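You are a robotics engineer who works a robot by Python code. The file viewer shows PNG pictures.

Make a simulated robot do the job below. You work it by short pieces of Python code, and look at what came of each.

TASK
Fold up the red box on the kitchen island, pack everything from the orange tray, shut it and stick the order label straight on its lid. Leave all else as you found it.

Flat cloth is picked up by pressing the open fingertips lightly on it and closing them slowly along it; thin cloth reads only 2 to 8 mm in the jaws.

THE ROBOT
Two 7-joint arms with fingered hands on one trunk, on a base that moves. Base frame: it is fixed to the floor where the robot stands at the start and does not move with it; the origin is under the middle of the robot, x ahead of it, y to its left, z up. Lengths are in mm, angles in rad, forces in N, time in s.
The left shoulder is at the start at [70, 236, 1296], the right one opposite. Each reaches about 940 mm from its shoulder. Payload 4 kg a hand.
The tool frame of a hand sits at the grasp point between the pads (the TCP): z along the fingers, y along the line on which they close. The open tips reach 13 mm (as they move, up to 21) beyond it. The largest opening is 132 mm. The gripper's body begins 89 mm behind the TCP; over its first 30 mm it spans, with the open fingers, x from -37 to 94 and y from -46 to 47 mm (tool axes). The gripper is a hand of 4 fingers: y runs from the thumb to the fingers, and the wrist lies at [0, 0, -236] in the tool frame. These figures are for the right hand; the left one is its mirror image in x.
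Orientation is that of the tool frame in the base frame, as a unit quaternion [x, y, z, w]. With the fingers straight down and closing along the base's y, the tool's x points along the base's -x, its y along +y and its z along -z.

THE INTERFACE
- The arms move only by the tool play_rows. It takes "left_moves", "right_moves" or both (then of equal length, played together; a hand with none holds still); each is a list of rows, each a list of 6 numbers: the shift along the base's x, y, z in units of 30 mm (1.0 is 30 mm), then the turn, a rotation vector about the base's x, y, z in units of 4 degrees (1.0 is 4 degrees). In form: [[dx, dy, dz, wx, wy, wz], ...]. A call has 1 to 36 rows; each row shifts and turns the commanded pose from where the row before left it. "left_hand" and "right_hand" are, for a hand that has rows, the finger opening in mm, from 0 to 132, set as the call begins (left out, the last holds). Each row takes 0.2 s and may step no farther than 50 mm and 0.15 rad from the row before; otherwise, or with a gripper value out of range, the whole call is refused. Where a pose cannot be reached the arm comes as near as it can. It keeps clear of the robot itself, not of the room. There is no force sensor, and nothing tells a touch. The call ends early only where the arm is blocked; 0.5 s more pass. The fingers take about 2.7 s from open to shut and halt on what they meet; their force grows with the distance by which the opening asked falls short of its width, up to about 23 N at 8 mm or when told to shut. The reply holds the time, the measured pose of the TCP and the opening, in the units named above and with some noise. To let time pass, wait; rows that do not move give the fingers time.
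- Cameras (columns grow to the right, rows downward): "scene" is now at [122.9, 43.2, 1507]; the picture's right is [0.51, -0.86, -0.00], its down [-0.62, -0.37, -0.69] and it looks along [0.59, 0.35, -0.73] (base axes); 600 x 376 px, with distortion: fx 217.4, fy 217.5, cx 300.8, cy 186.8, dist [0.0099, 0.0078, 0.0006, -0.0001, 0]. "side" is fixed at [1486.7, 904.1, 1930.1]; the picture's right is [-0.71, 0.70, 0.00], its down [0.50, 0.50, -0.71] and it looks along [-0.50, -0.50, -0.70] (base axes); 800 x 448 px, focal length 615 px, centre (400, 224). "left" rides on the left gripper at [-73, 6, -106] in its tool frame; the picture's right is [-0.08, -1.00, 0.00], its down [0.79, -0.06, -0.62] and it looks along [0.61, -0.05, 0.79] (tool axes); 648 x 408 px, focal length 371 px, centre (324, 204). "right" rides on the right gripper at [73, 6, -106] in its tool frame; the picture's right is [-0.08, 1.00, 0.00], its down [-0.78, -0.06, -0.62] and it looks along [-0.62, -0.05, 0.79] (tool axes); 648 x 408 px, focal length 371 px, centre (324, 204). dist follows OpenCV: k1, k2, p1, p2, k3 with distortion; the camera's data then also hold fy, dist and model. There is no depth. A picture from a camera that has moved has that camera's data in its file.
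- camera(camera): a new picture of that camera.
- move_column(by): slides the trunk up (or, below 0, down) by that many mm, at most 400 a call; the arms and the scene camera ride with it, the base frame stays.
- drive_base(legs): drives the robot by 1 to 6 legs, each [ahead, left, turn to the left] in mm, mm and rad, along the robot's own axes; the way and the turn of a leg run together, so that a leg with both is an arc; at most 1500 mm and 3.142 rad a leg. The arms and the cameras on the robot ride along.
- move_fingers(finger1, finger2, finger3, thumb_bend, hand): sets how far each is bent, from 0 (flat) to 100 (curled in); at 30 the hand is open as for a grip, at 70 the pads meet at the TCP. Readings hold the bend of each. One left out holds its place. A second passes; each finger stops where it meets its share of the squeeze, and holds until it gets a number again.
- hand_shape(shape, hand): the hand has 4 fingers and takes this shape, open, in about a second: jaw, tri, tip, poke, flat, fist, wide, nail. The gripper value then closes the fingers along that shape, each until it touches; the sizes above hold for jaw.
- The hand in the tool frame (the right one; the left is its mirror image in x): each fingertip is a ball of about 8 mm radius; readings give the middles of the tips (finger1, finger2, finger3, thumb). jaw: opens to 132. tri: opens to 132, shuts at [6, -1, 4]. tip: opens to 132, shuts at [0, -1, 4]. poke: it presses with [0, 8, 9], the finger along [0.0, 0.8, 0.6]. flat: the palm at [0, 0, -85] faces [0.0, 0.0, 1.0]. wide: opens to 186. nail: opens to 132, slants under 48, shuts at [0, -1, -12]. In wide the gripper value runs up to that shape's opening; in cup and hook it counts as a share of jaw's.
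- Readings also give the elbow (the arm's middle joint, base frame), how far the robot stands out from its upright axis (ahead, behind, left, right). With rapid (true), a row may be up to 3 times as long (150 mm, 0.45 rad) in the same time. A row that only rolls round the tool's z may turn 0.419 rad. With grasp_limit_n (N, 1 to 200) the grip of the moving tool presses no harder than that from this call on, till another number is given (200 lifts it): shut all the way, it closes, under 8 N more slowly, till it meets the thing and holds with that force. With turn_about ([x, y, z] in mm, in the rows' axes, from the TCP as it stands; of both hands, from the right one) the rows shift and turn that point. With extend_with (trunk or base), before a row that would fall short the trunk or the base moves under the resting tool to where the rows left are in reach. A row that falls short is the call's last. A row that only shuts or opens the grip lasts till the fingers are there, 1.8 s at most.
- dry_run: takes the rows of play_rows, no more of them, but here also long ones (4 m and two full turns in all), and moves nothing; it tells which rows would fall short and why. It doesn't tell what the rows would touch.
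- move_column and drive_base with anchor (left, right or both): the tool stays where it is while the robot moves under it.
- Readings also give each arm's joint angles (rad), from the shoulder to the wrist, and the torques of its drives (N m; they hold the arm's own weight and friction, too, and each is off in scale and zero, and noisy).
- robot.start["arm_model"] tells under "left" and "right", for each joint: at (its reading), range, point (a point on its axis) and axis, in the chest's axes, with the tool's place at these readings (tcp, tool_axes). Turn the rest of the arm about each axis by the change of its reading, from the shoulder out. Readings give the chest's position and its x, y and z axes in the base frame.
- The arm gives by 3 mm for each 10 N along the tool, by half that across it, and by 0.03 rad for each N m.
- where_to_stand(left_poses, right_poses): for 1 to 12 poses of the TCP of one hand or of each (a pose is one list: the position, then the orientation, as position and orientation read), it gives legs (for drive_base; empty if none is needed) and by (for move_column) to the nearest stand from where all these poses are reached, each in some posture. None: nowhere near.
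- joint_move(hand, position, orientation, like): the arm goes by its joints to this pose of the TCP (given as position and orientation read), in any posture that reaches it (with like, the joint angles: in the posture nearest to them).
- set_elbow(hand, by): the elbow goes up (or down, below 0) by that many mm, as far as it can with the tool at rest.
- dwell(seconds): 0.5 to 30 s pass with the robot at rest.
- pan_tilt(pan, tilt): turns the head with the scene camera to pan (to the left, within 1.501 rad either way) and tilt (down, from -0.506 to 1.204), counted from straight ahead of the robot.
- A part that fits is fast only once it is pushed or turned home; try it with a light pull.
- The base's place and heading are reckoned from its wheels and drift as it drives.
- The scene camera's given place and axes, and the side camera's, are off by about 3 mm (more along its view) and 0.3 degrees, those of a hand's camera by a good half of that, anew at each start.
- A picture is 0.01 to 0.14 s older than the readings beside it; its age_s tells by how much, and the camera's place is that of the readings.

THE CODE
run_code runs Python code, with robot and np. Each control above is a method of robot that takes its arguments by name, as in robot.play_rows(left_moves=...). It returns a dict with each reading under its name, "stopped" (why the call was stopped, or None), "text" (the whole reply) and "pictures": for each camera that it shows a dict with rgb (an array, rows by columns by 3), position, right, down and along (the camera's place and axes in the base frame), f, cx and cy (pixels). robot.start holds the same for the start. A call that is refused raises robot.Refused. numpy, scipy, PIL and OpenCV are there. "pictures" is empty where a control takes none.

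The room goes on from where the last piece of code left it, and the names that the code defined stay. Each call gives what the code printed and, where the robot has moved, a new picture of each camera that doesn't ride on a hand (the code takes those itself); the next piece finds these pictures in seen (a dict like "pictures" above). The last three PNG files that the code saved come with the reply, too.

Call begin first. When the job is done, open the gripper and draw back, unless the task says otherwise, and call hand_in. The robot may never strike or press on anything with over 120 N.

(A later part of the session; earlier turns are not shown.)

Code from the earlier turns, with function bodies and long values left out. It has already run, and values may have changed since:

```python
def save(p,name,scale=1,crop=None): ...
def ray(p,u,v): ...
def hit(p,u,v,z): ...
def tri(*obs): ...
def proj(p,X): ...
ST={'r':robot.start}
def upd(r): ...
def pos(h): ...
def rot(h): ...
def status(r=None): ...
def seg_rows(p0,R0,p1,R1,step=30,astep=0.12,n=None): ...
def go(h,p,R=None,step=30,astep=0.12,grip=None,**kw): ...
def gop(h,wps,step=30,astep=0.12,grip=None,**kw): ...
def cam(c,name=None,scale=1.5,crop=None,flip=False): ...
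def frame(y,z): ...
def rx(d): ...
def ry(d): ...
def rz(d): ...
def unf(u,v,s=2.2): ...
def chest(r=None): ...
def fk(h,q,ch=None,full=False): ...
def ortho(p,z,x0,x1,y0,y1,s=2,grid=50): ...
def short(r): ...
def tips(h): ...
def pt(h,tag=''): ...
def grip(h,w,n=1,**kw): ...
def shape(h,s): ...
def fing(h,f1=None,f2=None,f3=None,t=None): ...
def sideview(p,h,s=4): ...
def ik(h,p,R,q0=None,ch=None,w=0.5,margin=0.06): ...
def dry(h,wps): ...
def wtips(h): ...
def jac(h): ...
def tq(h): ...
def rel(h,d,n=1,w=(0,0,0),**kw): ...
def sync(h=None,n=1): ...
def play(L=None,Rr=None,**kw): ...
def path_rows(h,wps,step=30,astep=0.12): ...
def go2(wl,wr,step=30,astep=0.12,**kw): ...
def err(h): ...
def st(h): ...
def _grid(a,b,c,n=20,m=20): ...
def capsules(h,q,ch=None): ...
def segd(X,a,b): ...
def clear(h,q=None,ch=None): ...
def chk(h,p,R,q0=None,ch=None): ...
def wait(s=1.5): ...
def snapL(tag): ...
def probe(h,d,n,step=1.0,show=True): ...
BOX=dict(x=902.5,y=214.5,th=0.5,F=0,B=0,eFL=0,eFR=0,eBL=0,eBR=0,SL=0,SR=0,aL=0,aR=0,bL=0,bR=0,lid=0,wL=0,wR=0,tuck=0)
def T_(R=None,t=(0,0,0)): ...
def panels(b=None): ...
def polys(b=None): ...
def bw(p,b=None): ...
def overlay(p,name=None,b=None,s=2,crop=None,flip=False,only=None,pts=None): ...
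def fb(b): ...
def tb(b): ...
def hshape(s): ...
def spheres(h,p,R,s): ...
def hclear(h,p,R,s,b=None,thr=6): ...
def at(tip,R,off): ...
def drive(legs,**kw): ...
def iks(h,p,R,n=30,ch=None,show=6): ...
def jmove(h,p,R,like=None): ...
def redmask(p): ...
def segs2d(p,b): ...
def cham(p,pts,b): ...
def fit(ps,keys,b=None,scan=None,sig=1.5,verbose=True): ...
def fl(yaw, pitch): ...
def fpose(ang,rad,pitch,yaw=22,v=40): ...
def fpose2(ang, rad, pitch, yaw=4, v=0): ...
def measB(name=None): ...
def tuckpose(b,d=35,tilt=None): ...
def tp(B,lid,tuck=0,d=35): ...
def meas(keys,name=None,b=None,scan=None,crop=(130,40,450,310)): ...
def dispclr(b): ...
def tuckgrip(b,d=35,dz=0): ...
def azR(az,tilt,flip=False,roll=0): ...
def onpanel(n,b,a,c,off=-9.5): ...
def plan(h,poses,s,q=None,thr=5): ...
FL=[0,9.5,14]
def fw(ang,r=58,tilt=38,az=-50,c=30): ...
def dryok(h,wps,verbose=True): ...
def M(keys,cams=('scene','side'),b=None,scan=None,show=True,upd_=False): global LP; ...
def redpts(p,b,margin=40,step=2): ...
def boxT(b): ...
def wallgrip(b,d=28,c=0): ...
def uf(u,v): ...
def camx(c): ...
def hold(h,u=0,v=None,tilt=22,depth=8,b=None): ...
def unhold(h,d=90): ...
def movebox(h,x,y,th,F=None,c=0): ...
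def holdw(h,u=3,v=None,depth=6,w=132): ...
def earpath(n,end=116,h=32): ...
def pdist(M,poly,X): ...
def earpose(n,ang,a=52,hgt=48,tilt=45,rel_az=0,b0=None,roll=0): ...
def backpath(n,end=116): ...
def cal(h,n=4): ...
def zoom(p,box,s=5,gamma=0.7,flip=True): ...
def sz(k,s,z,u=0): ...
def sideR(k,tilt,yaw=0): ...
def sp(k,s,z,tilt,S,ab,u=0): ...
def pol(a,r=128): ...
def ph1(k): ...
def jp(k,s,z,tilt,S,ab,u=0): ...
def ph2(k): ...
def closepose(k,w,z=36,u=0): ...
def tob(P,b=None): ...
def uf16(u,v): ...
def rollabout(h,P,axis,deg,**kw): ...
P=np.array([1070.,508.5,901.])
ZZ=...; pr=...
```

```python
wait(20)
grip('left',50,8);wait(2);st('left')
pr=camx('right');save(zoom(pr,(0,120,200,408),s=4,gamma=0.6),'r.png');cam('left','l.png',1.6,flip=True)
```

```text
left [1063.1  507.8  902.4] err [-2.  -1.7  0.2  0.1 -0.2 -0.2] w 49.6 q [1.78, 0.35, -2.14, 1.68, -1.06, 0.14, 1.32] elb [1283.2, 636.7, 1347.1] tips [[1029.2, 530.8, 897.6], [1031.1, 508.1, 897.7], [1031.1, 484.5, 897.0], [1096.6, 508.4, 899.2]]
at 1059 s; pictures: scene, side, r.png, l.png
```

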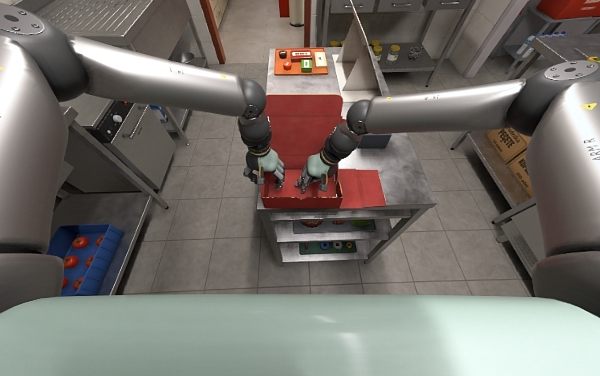

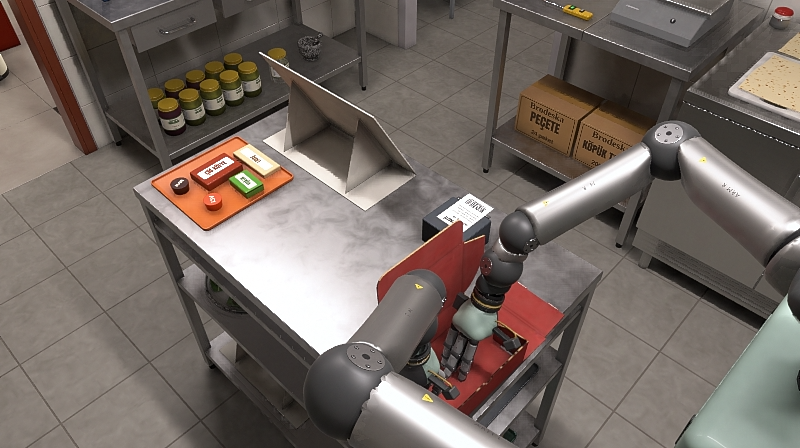

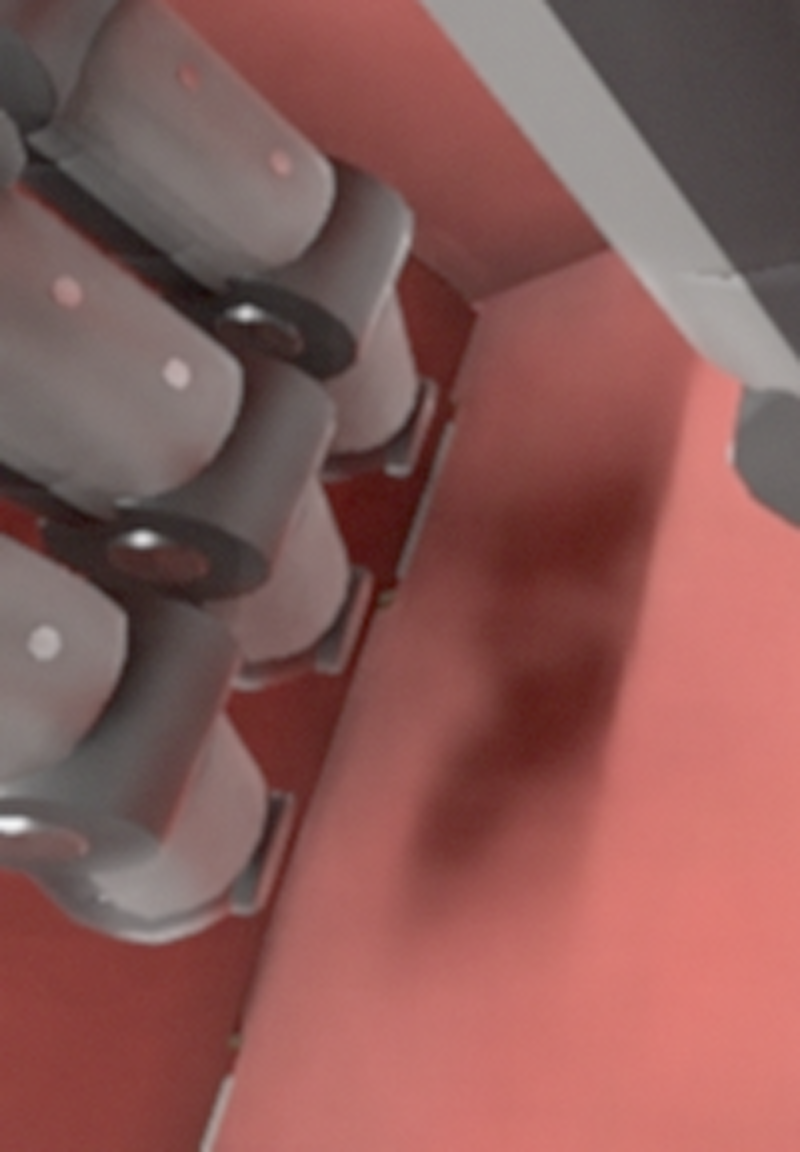

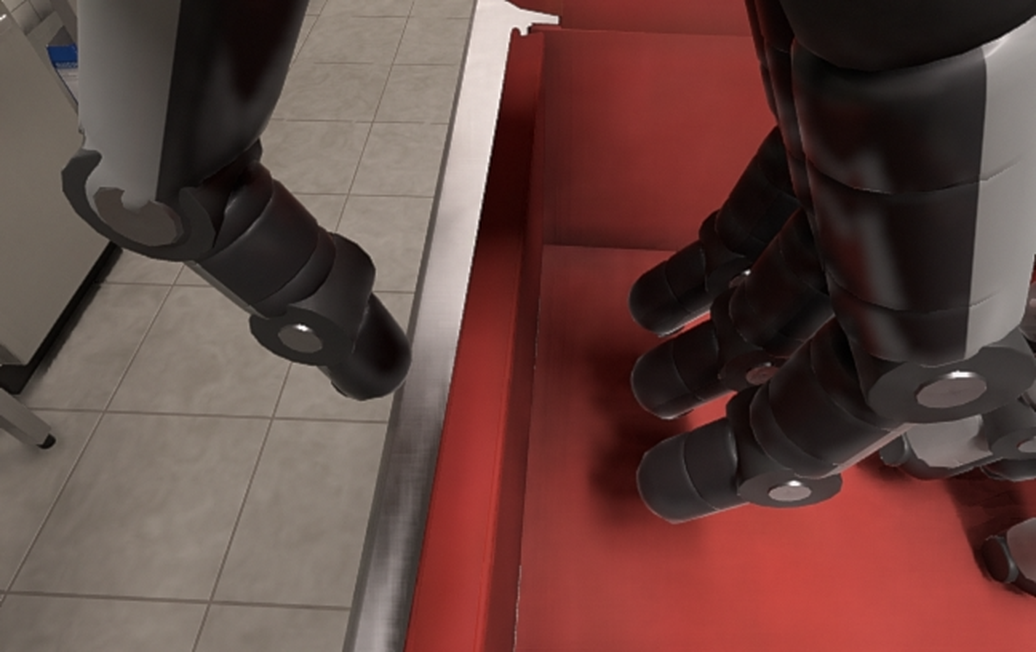

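```python
rel('left',[0,0,110],5)
unhold('right')
BOX.update(SL=90,aL=90,bL=88,B=88)
go('left',[1130,560,1080],None,step=25)
go('right',[800,560,1080],sideR('R',10),step=25)
b=M(['x','y','th','B','F'],cams=('scene','side'))
status()
```

```text
{'x': 949.1, 'y': 509.6, 'th': -89.5, 'B': 87.5, 'F': 91.2} inl 0.58
left [1128.6, 558.3, 1078.9] y [-1.0, -0.01, -0.0] z [0.0, 0.0, -1.0] w 49.6 jaw q [2.194, 0.613, -2.079, 2.021, -1.243, 0.393, 1.347] elb [1363.9, 714.7, 1463.1]
right [800.6, 560.3, 1079.8] y [0.98, 0.01, 0.18] z [0.18, -0.0, -0.98] w 126.0 flat q [2.1, 0.744, -1.958, 2.061, -1.189, 0.368, 1.335] elb [501.0, 713.5, 1428.5]
t 1067.4 stopped None base [949.5, 1033.2, -1.565] trunk [-777.0, 163.0]
at 1067 s; pictures: scene, side, scene.png, side.png
```

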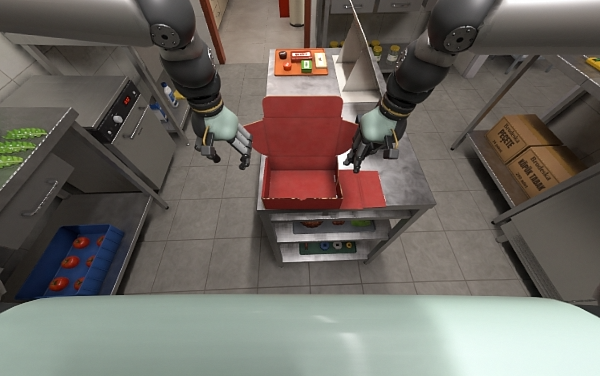

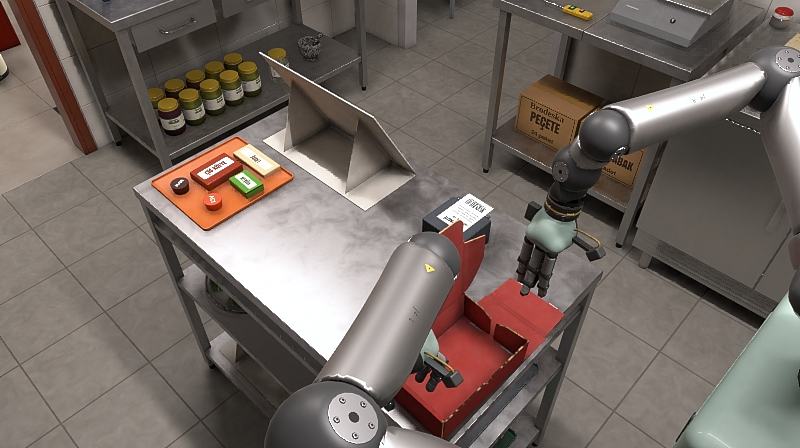

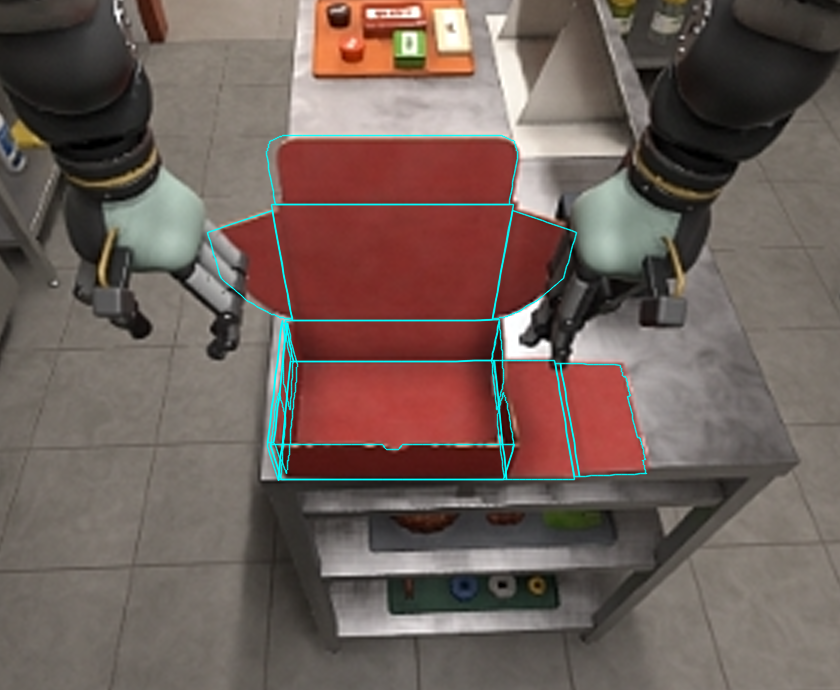

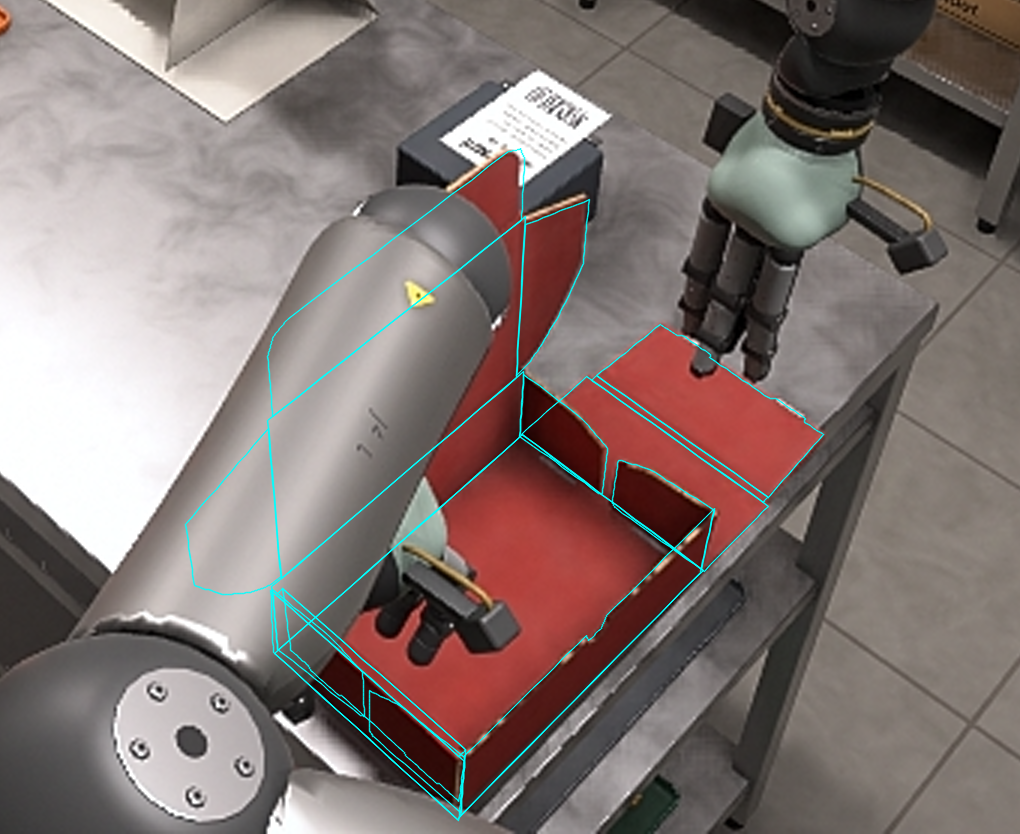

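```python
shape('right','poke');wait(1.5)
go('right',[870,520,1040],sideR('R',10),step=20)
b=M(['x','y','th','eFR','eBR'],cams=('right',))
```

```text
{'x': 945.0, 'y': 506.9, 'th': -88.4, 'eFR': 92.3, 'eBR': 91.2} inl 0.65
at 1072 s; pictures: scene, side, right.png
```

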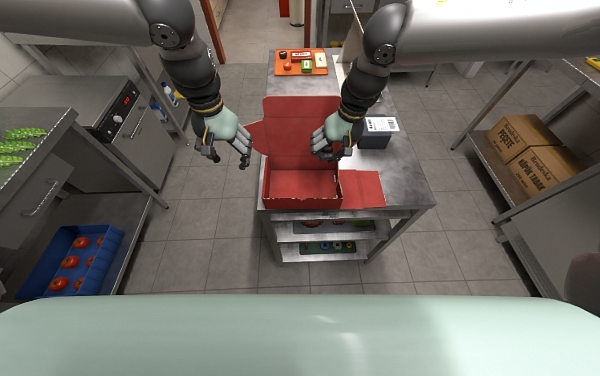

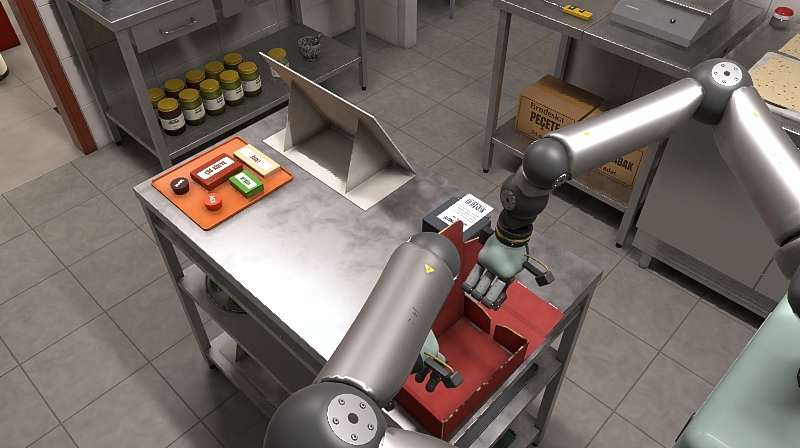

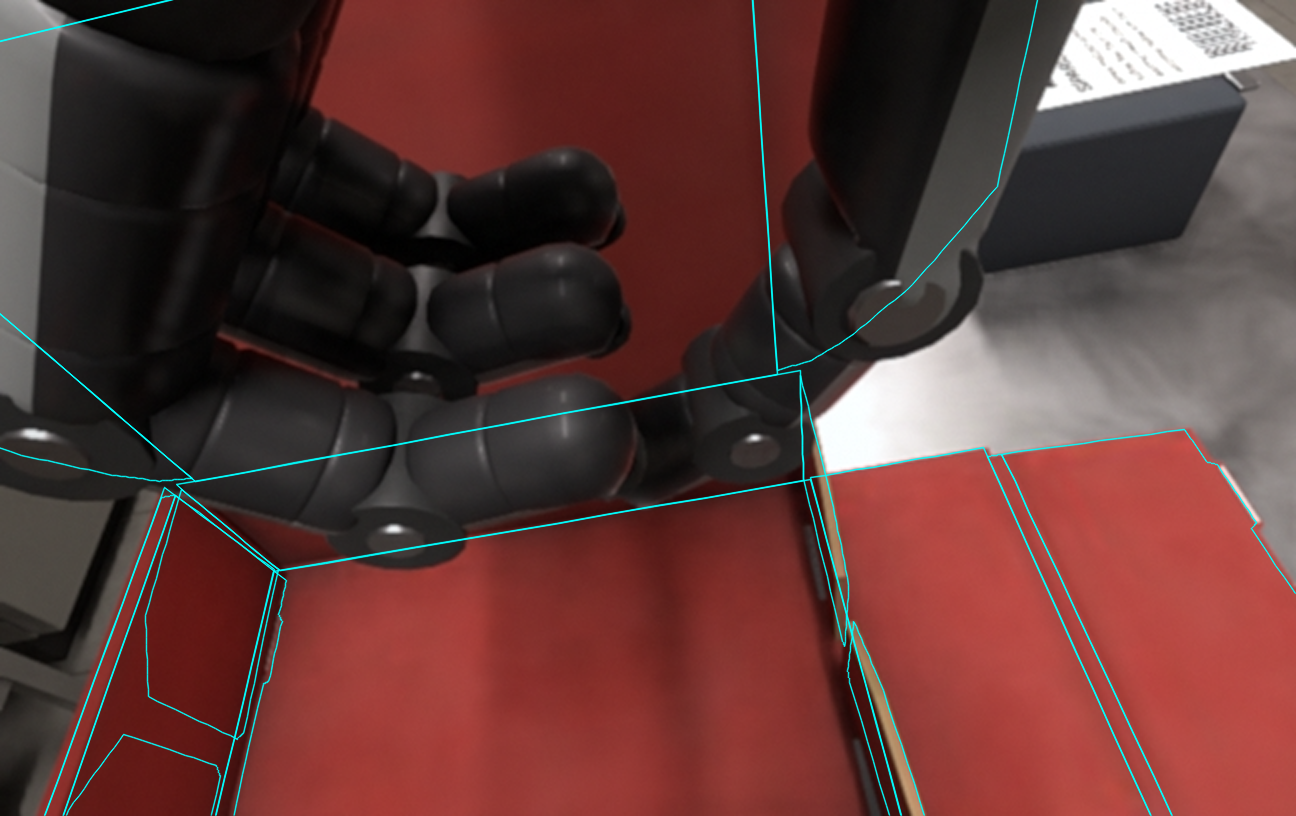

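```python
BOX.update(x=947,y=508,th=-88.8,eFR=92,eBR=91,F=90.5,B=88)
go('right',[720,600,1080],sideR('R',20),step=25)
p0,R0=wallgrip(BOX);go('left',p0+[0,0,150],R0,step=25)
movebox('left',950,507,-109)
go('left',[1090,600,1080],None,step=25)
b=M(['x','y','th'],cams=('scene','side','right'))
```

```text
jaw 1.2 [72.0, 72.0, 72.0, 68.0] [[-22.9, 3.4, 5.2], [-0.1, 4.2, 5.2], [22.8, 4.1, 4.3], [0.3, -10.9, 3.1]]
{'x': 948.2, 'y': 500.2, 'th': -109.8} inl 0.5
at 1095 s; pictures: scene, side, scene.png, side.png, right.png
```

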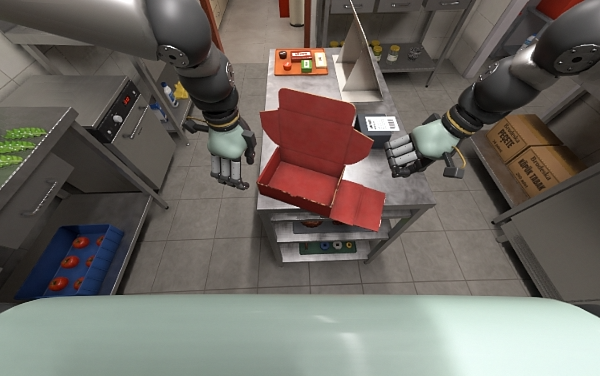

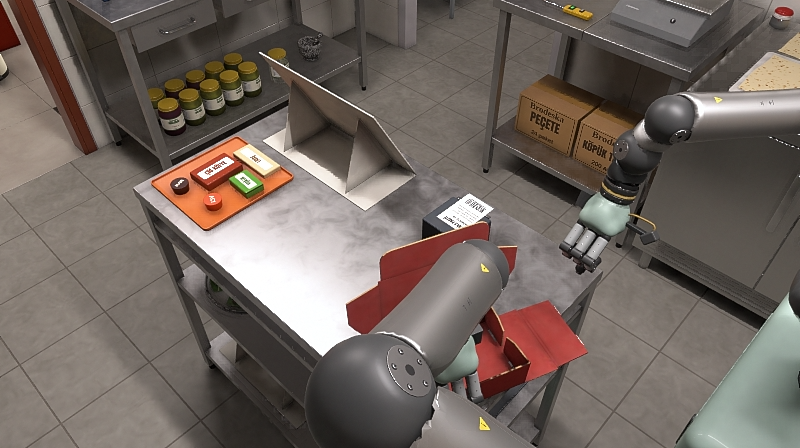

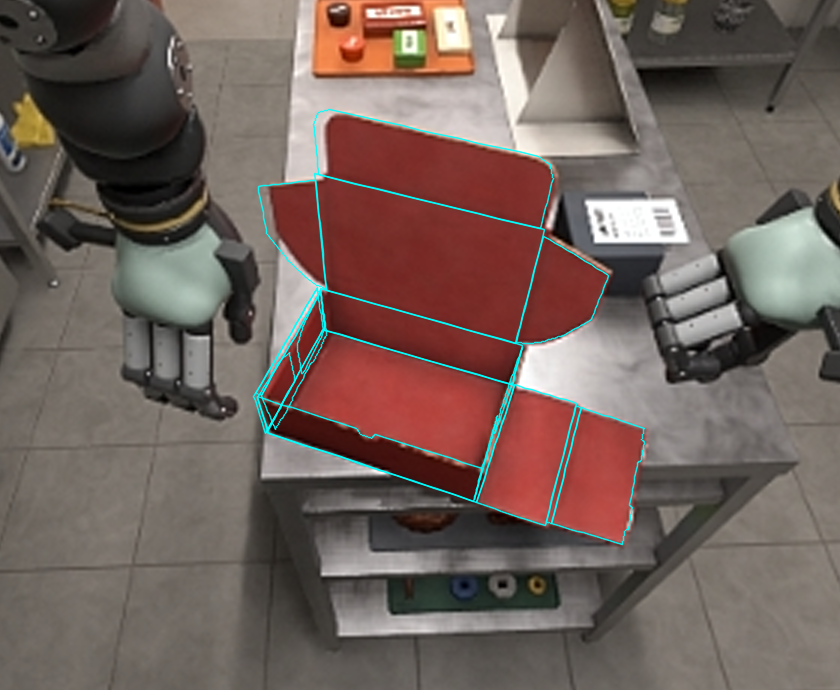

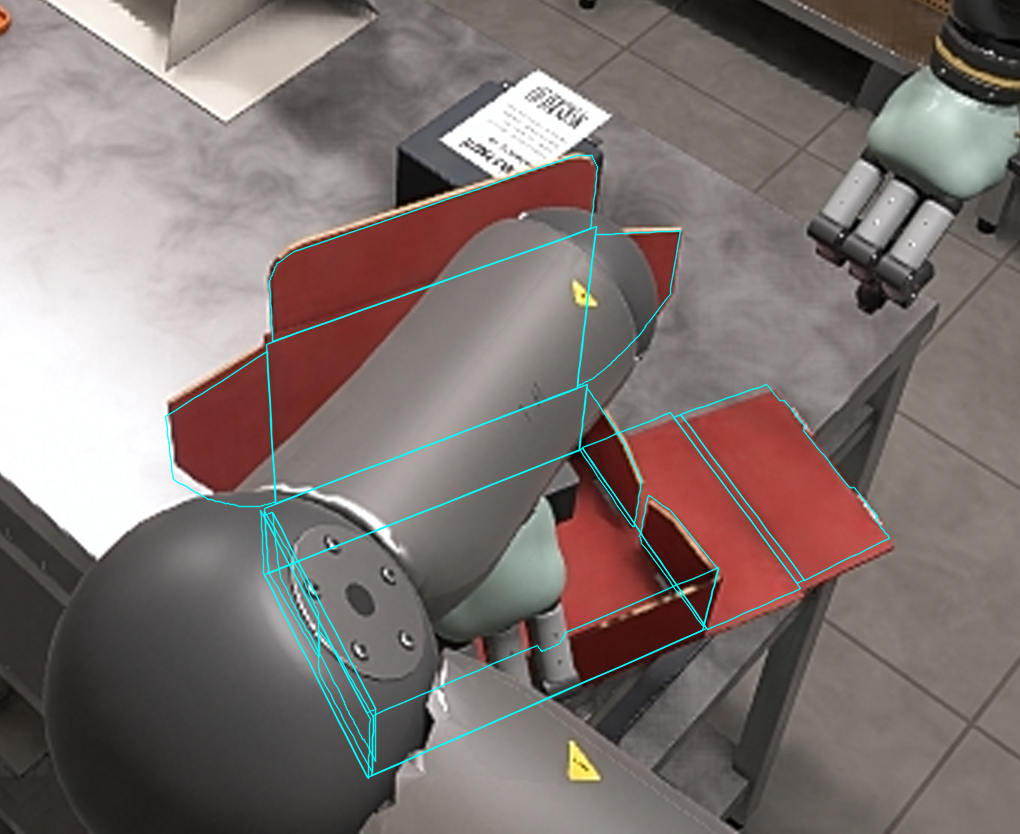

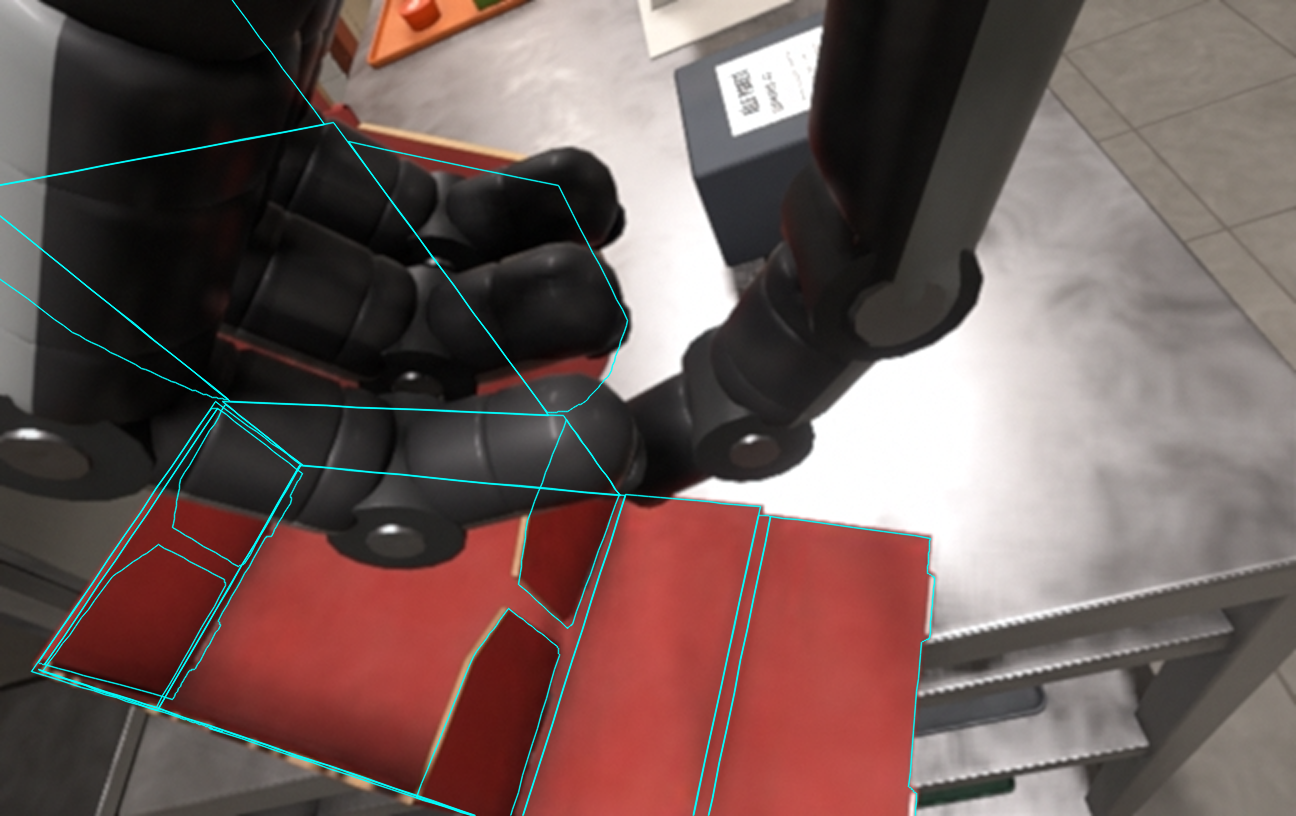

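```python
pr=LP['right']
print([np.round(hit(pr,*uf(*q),861),1) for q in [(930,635),(1290,560)]])
BOX.update(x=948.5,y=502,th=-109.6)
```

```text
[array([676.8, 564.4, 861. ]), array([546. , 559.6, 861. ])]
at 1095 s; pictures: none, as the robot has not moved
```

```python
U=-12
def ph1u(k,u): 
    L=[(*pol(-7,134),58,0,0),(*pol(5,133),58,5,9),(*pol(20,131),56,15,20),(*pol(40),55,31,30),(*pol(60),55,50,32),(*pol(80),52,70,32),(-15,130,46,86,28),(-36,121,38,90,46),(-52,103,30,90,68),(-60,85,24,90,88)]
    return [sp(k,*x,u=u) for x in L]
P1=ph1u('R',U)
s0,z0=pol(-7,134)
plan('right',[sp('R',s0+38,z0,58,0,0,u=U)]+P1,'poke')
R=azR(BOX['th']-90,22);p=at(np.r_[bw([U,5,0])[:2],871],R,FL)
plan('left',[(p+[0,0,130],R,BOX),(p,R,BOX)],'flat')
```

```text
right [672.4 613.1 848.3] e 0.0 0.0 q [1.33, 1.38, -2.27, 1.81, 0.02, 0.54, 0.8] elb [ 375.6  875.7 1256.1] clear sign/table (560, -2)
       
right [708.2 600.3 848.3] e 0.0 0.0 q [1.32, 1.31, -2.25, 1.84, 0.04, 0.45, 0.84] elb [ 382.8  854.1 1249.5] clear sign/table (548, -2)
       bR:f1tip:3 bR:f2tip:4 bR:f3tip:4
right [708.6 600.1 876.2] e 0.0 0.0 q [1.39, 1.37, -2.24, 1.91, -0.04, 0.44, 0.84] elb [ 376.2  871.4 1261. ] clear sign/table (547, 26)
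       bR:th2:4 bR:thtip:1
right [717.6 597.  909.5] e 0.0 0.0 q [1.48, 1.43, -2.19, 2.01, -0.19, 0.38, 0.87] elb [ 371.5  886.1 1271.8] clear sign/table (542, 62)
       bR:f1tip:4 bR:th2:5 bR:thtip:-0
right [741.2 588.6 947.1] e 0.0 0.0 q [1.55, 1.44, -2.14, 2.1, -0.29, 0.31, 0.95] elb [ 371.1  886.1 1278.9] clear sign/table (532, 101)
       bR:thtip:-1
right [773.3 577.1 975.6] e 0.0 0.0 q [1.6, 1.39, -2.1, 2.15, -0.32, 0.24, 1.05] elb [ 375.2  868.5 1283.6] clear sign/table (520, 130)
       bR:thtip:-1
right [812.7 563.1 991. ] e 0.0 0.0 q [1.64, 1.27, -2.06, 2.18, -0.37, 0.13, 1.18] elb [ 388.9  828.3 1291.1] clear sign/table (506, 150)
       bR:th2:4 bR:thtip:-2
right [848.1 550.5 995.3] e 0.0 0.0 q [1.69, 1.11, -2.02, 2.18, -0.47, 0.03, 1.33] elb [ 414.7  778.1 1304.9] clear sign/table (493, 163)
       bR:th2:-0 bR:thtip:-6
right [868.2 543.3 986.7] e 0.0 0.0 q [1.74, 0.94, -2.01, 2.14, -0.6, -0.03, 1.48] elb [ 448.6  733.5 1321.5] clear sign/table (486, 164)
       bR:th2:2 bR:thtip:-3
right [883.8 537.8 969. ] e 0.0 0.0 q [1.76, 0.78, -2.01, 2.07, -0.72, -0.04, 1.59] elb [ 490.3  694.4 1333.6] clear sign/table (482, 155)
       bR:th1:4 bR:th2:-2 bR:thtip:-6
right [891.6 535.  951.2] e 0.0 0.0 q [1.76, 0.66, -2.02, 2.0, -0.79, -0.04, 1.65] elb [ 524.2  670.3 1338. ] clear sign/table (480, 143)
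       bR:th1:0 bR:th2:-3 bR:thtip:-5
left [ 970.5  506.9 1010.4] e 0.0 0.0 q [1.83, 0.43, -1.95, 1.63, -0.97, 0.46, 0.95] elb [1301.6  647.  1372.1] clear sign/table (488, 203)
       
left [970.5 506.9 880.4] e 0.0 0.0 q [1.61, 0.36, -2.05, 1.51, -0.82, 0.33, 0.85] elb [1282.7  632.3 1297.5] clear sign/table (499, 73)
       floor:f1tip:-2 floor:f3tip:-2 table:f1tip:2 table:f3tip:2
at 1095 s; pictures: none, as the robot has not moved
```

```python
go('left',[1000,510,1060],azR(BOX['th']-90,10),step=25)
shape('left','flat');wait(2.5)
hold('left',u=U,v=5,tilt=22)
pa,Ra,_=sp('R',s0+38,z0,58,0,0,u=U)
gop('right',[(pa+[0,0,150],Ra),(pa+[0,0,30],Ra)],step=25);go('right',pa,Ra,step=10)
st('right')
b=M(['x','y','th'],cams=('scene','side','right'),show=('right','side'))
```

```text
left [970.1 505.8 879.4] err [-0.4 -1.1  7.  -0.2  0.1 -0.5] w 0.0 q [1.64, 0.35, -2.09, 1.51, -0.78, 0.34, 0.87] elb [1280.1, 630.8, 1306.8] tips [[964.2, 532.6, 869.8], [935.0, 518.3, 877.2], [949.2, 488.4, 870.2], [949.6, 513.1, 887.2]]
right [673.6 612.7 846.6] err [ 1.2 -0.4 -1.7 -0.1 -0.2 -0. ] w 0.0 q [1.35, 1.39, -2.28, 1.83, 0.01, 0.54, 0.8] elb [377.9, 881.1, 1252.8] tips [[660.5, 642.4, 873.4], [652.0, 620.6, 873.3], [645.2, 598.5, 873.8], [676.3, 611.8, 845.2]]
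{'x': 948.0, 'y': 499.6, 'th': -111.6} inl 0.48
at 1110 s; pictures: scene, side, side.png, right.png
```

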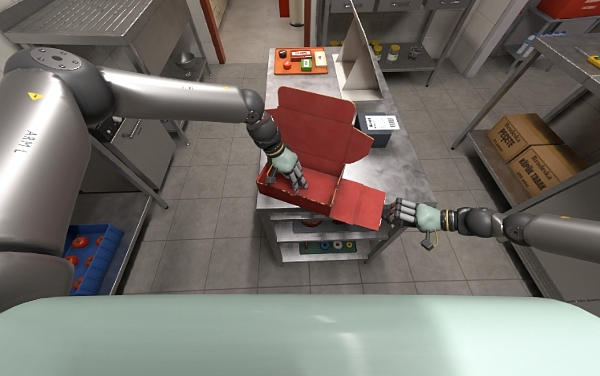

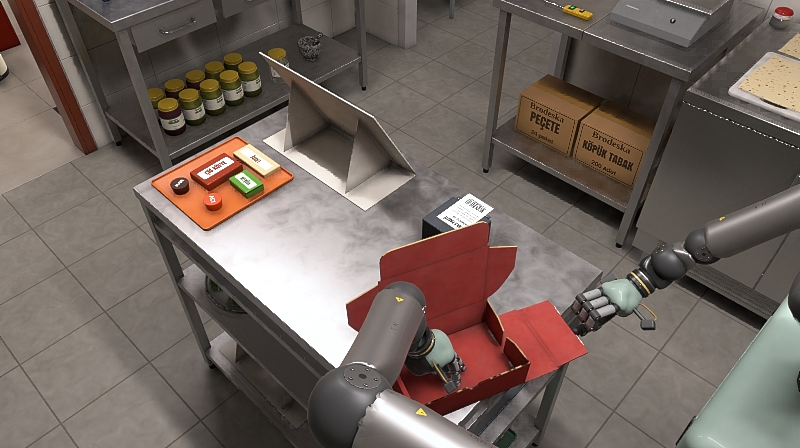

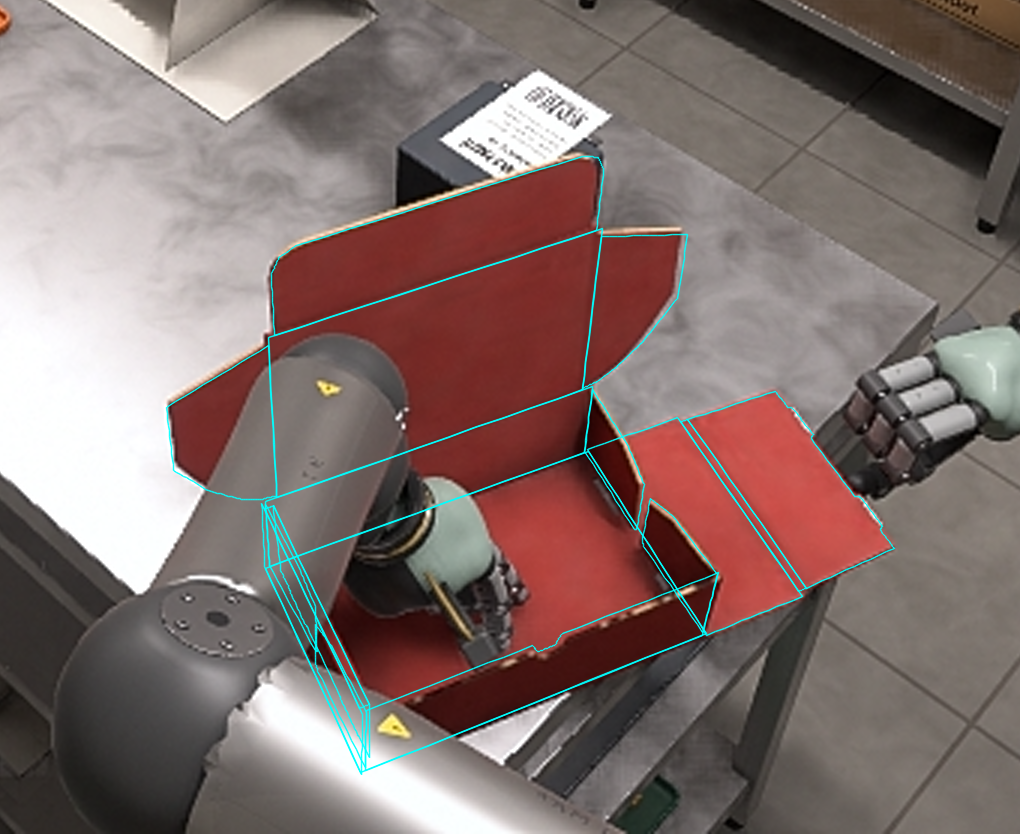

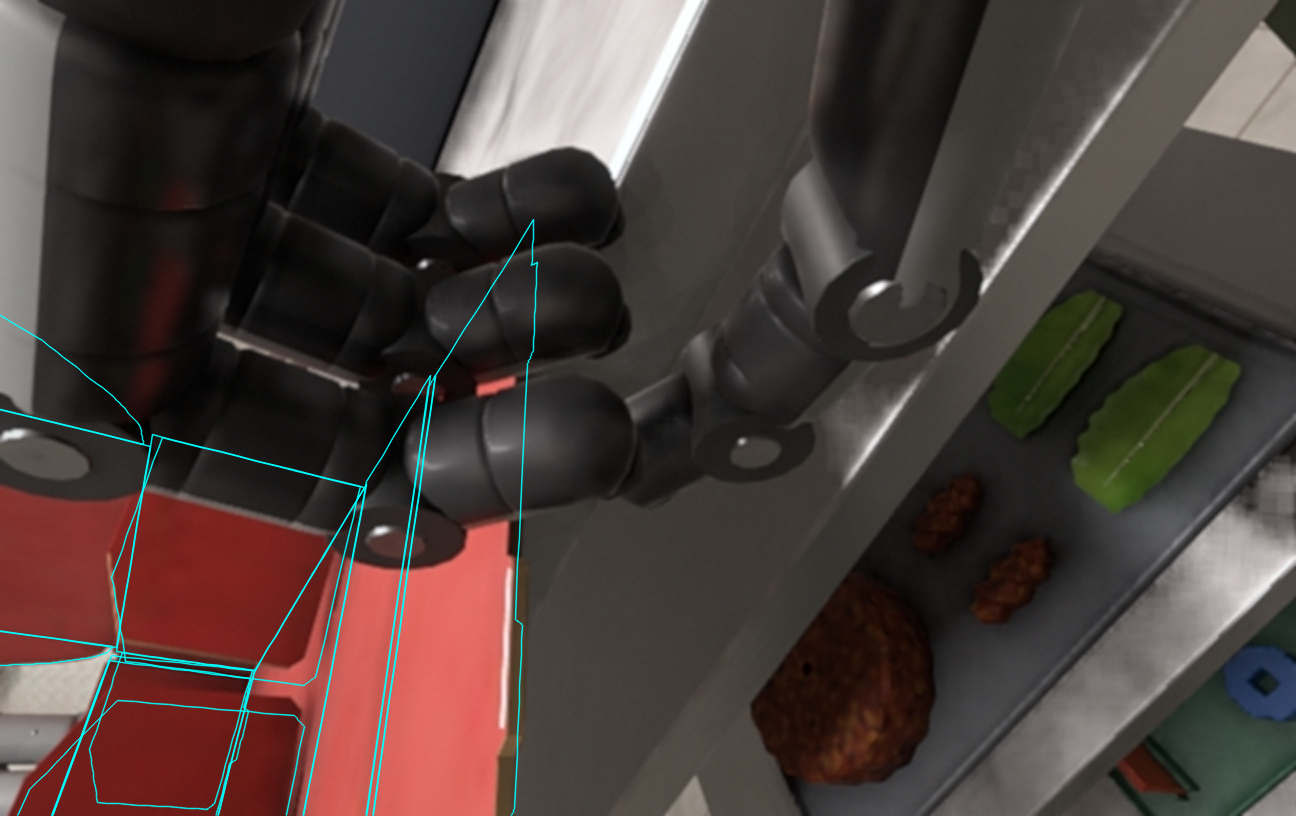

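```python
BOX.update(x=948.3,y=502,th=-110.3)
P1=ph1u('R',U)
gop('right',[(p,R) for p,R,_ in P1[:5]],step=10);st('right')
b=M(['x','y','th','SR','aR','bR'],cams=('scene','side'),b=P1[4][2],show=('scene','side'))
```

```text
right [773.9 579.8 973.3] err [-0.1  0.5 -2.3  0.   0.1 -0.2] w 0.0 q [1.49, 1.42, -1.96, 2.18, -0.35, 0.22, 1.05] elb [374.1, 880.4, 1270.6] tips [[762.7, 609.2, 1001.4], [753.9, 587.5, 1001.3], [746.8, 565.5, 1001.7], [776.8, 578.7, 972.3]]
{'x': 948.5, 'y': 500.1, 'th': -111.0, 'SR': 57.0, 'aR': -1.8, 'bR': 21.7} inl 0.54
at 1115 s; pictures: scene, side, scene.png, side.png
```

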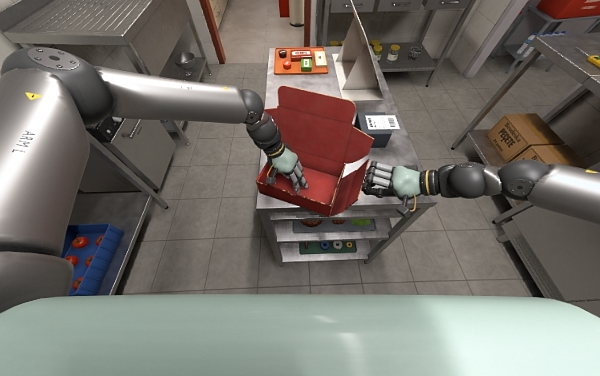

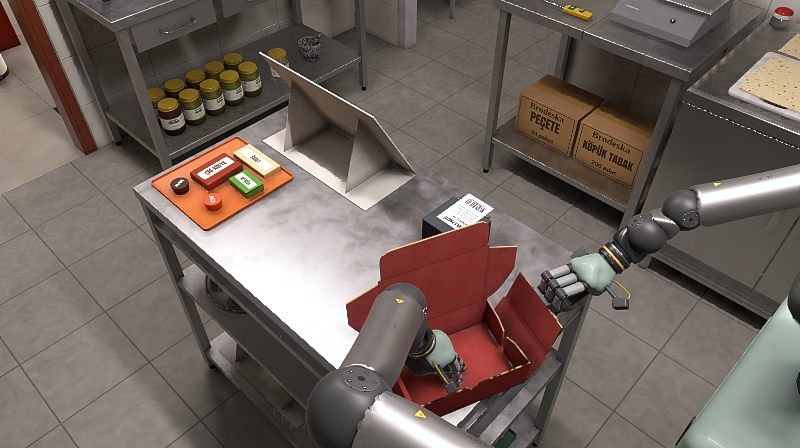

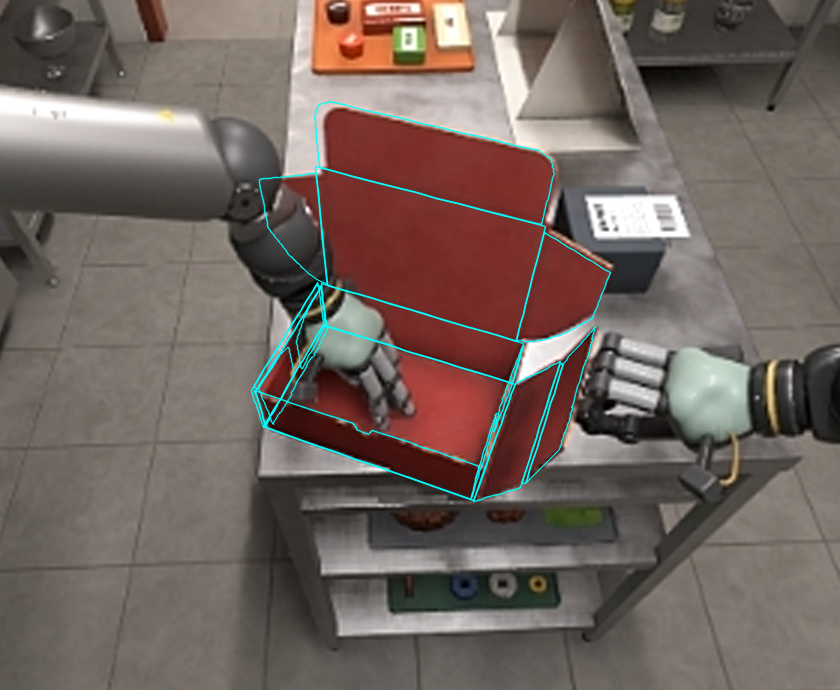

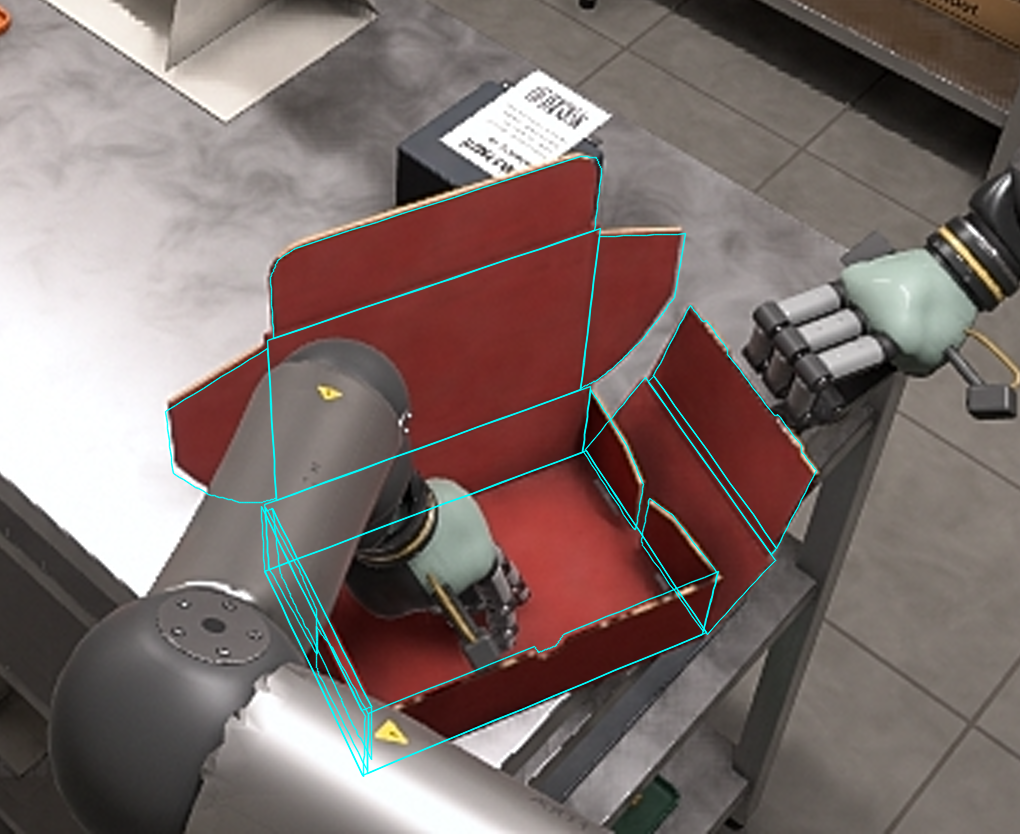

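```python
BOX.update(x=948.3,y=501,th=-110.7)
P1=ph1u('R',U)
gop('right',[(p,R) for p,R,_ in P1[5:8]],step=10);st('right')
b=M(['x','y','th','SR','aR','bR'],cams=('scene','side'),b=P1[7][2],show=('scene','side'))
```

```text
right [869.3 544.4 986.1] err [ 0.4  0.6 -0.6 -0.3 -0.2 -0.1] w 0.0 q [1.66, 0.98, -1.88, 2.16, -0.67, -0.06, 1.48] elb [444.4, 738.8, 1298.1] tips [[866.7, 570.8, 1018.9], [857.7, 549.1, 1019.0], [850.5, 527.2, 1019.2], [871.8, 543.5, 984.2]]
{'x': 947.6, 'y': 500.5, 'th': -110.4, 'SR': 91.7, 'aR': 93.9, 'bR': -45.5} inl 0.44
at 1118 s; pictures: scene, side, scene.png, side.png
```

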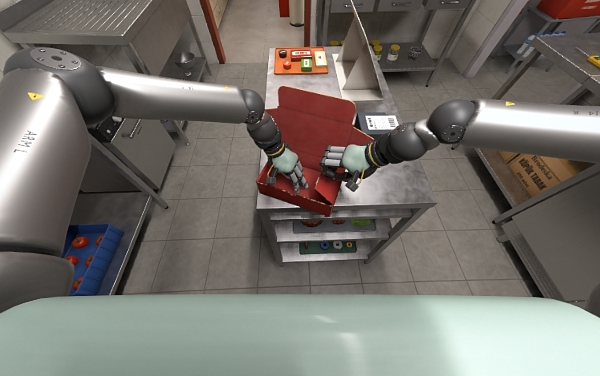

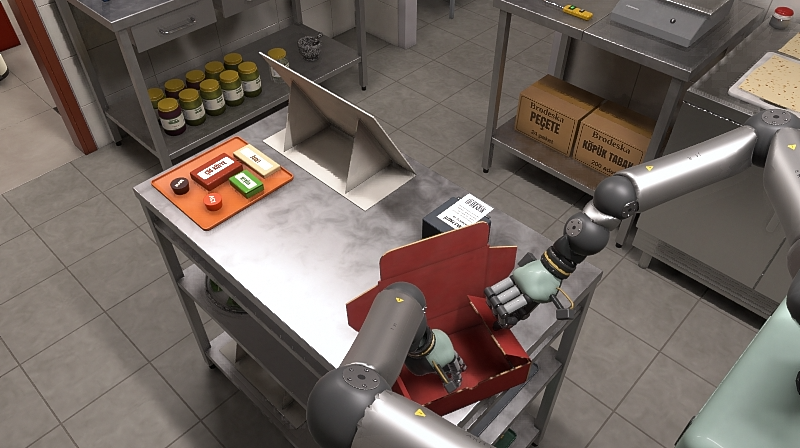

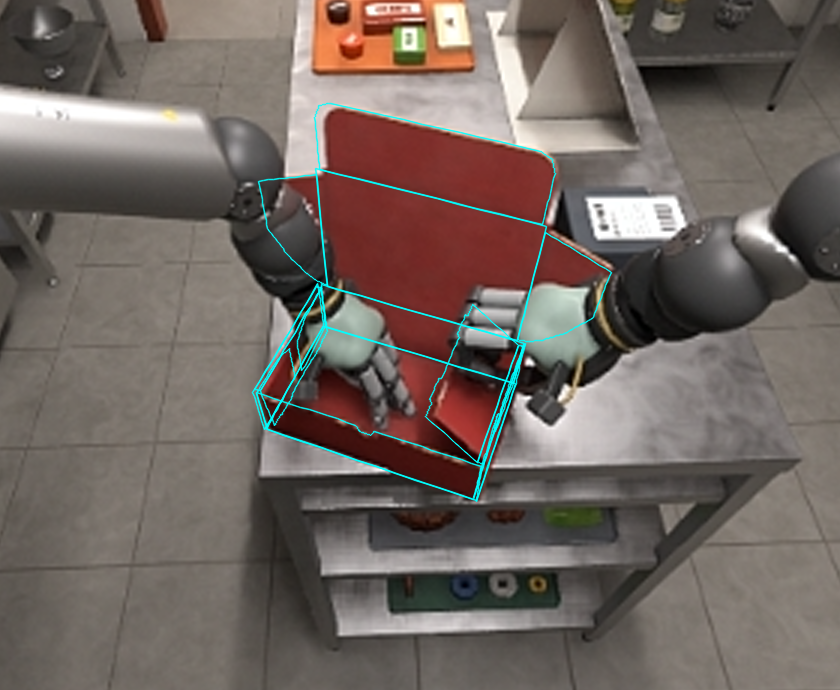

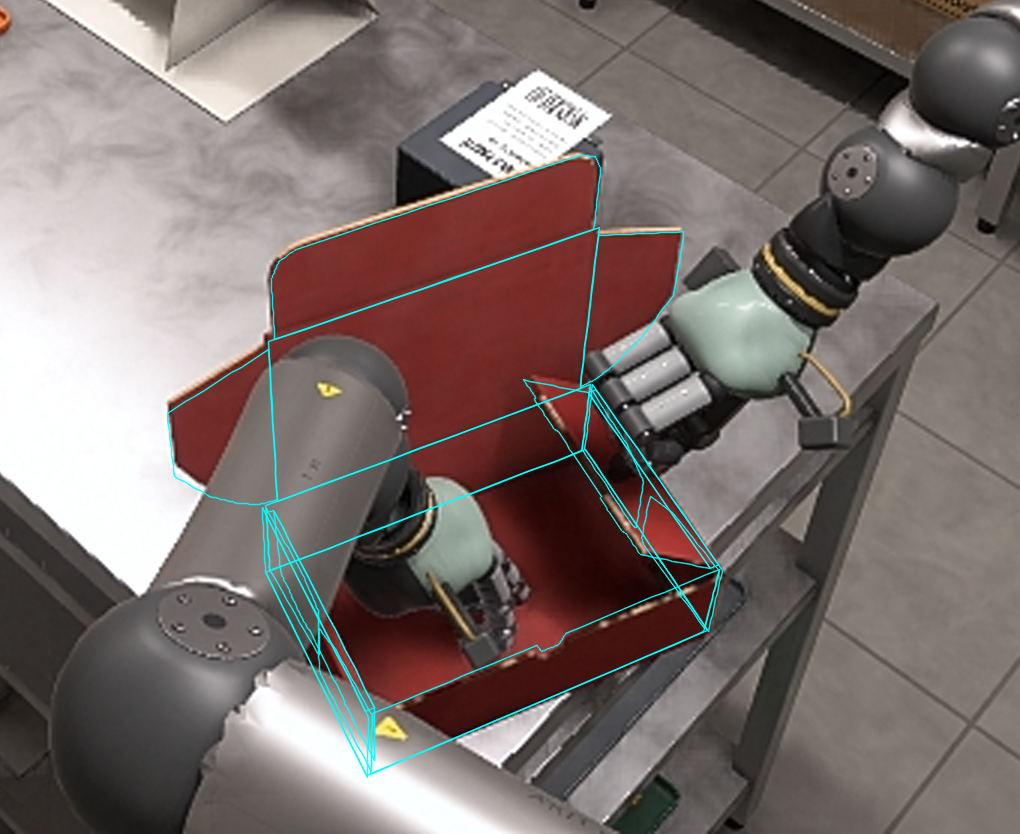

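```python
gop('right',[(p,R) for p,R,_ in P1[8:]],step=8);st('right')
b=M([],cams=('scene','side','right'),b=dict(P1[-1][2],aR=50,bR=38))
```

```text
right [893.7 535.1 952.2] err [ 1.6  0.   1.  -0.2  0.  -0. ] w 0.0 q [1.73, 0.68, -1.93, 2.03, -0.87, -0.06, 1.68] elb [518.0, 673.9, 1319.2] tips [[899.0, 558.5, 986.9], [890.1, 536.8, 987.2], [882.9, 514.8, 987.1], [895.7, 534.6, 948.8]]
at 1120 s; pictures: scene, side, scene.png, side.png, right.png
```

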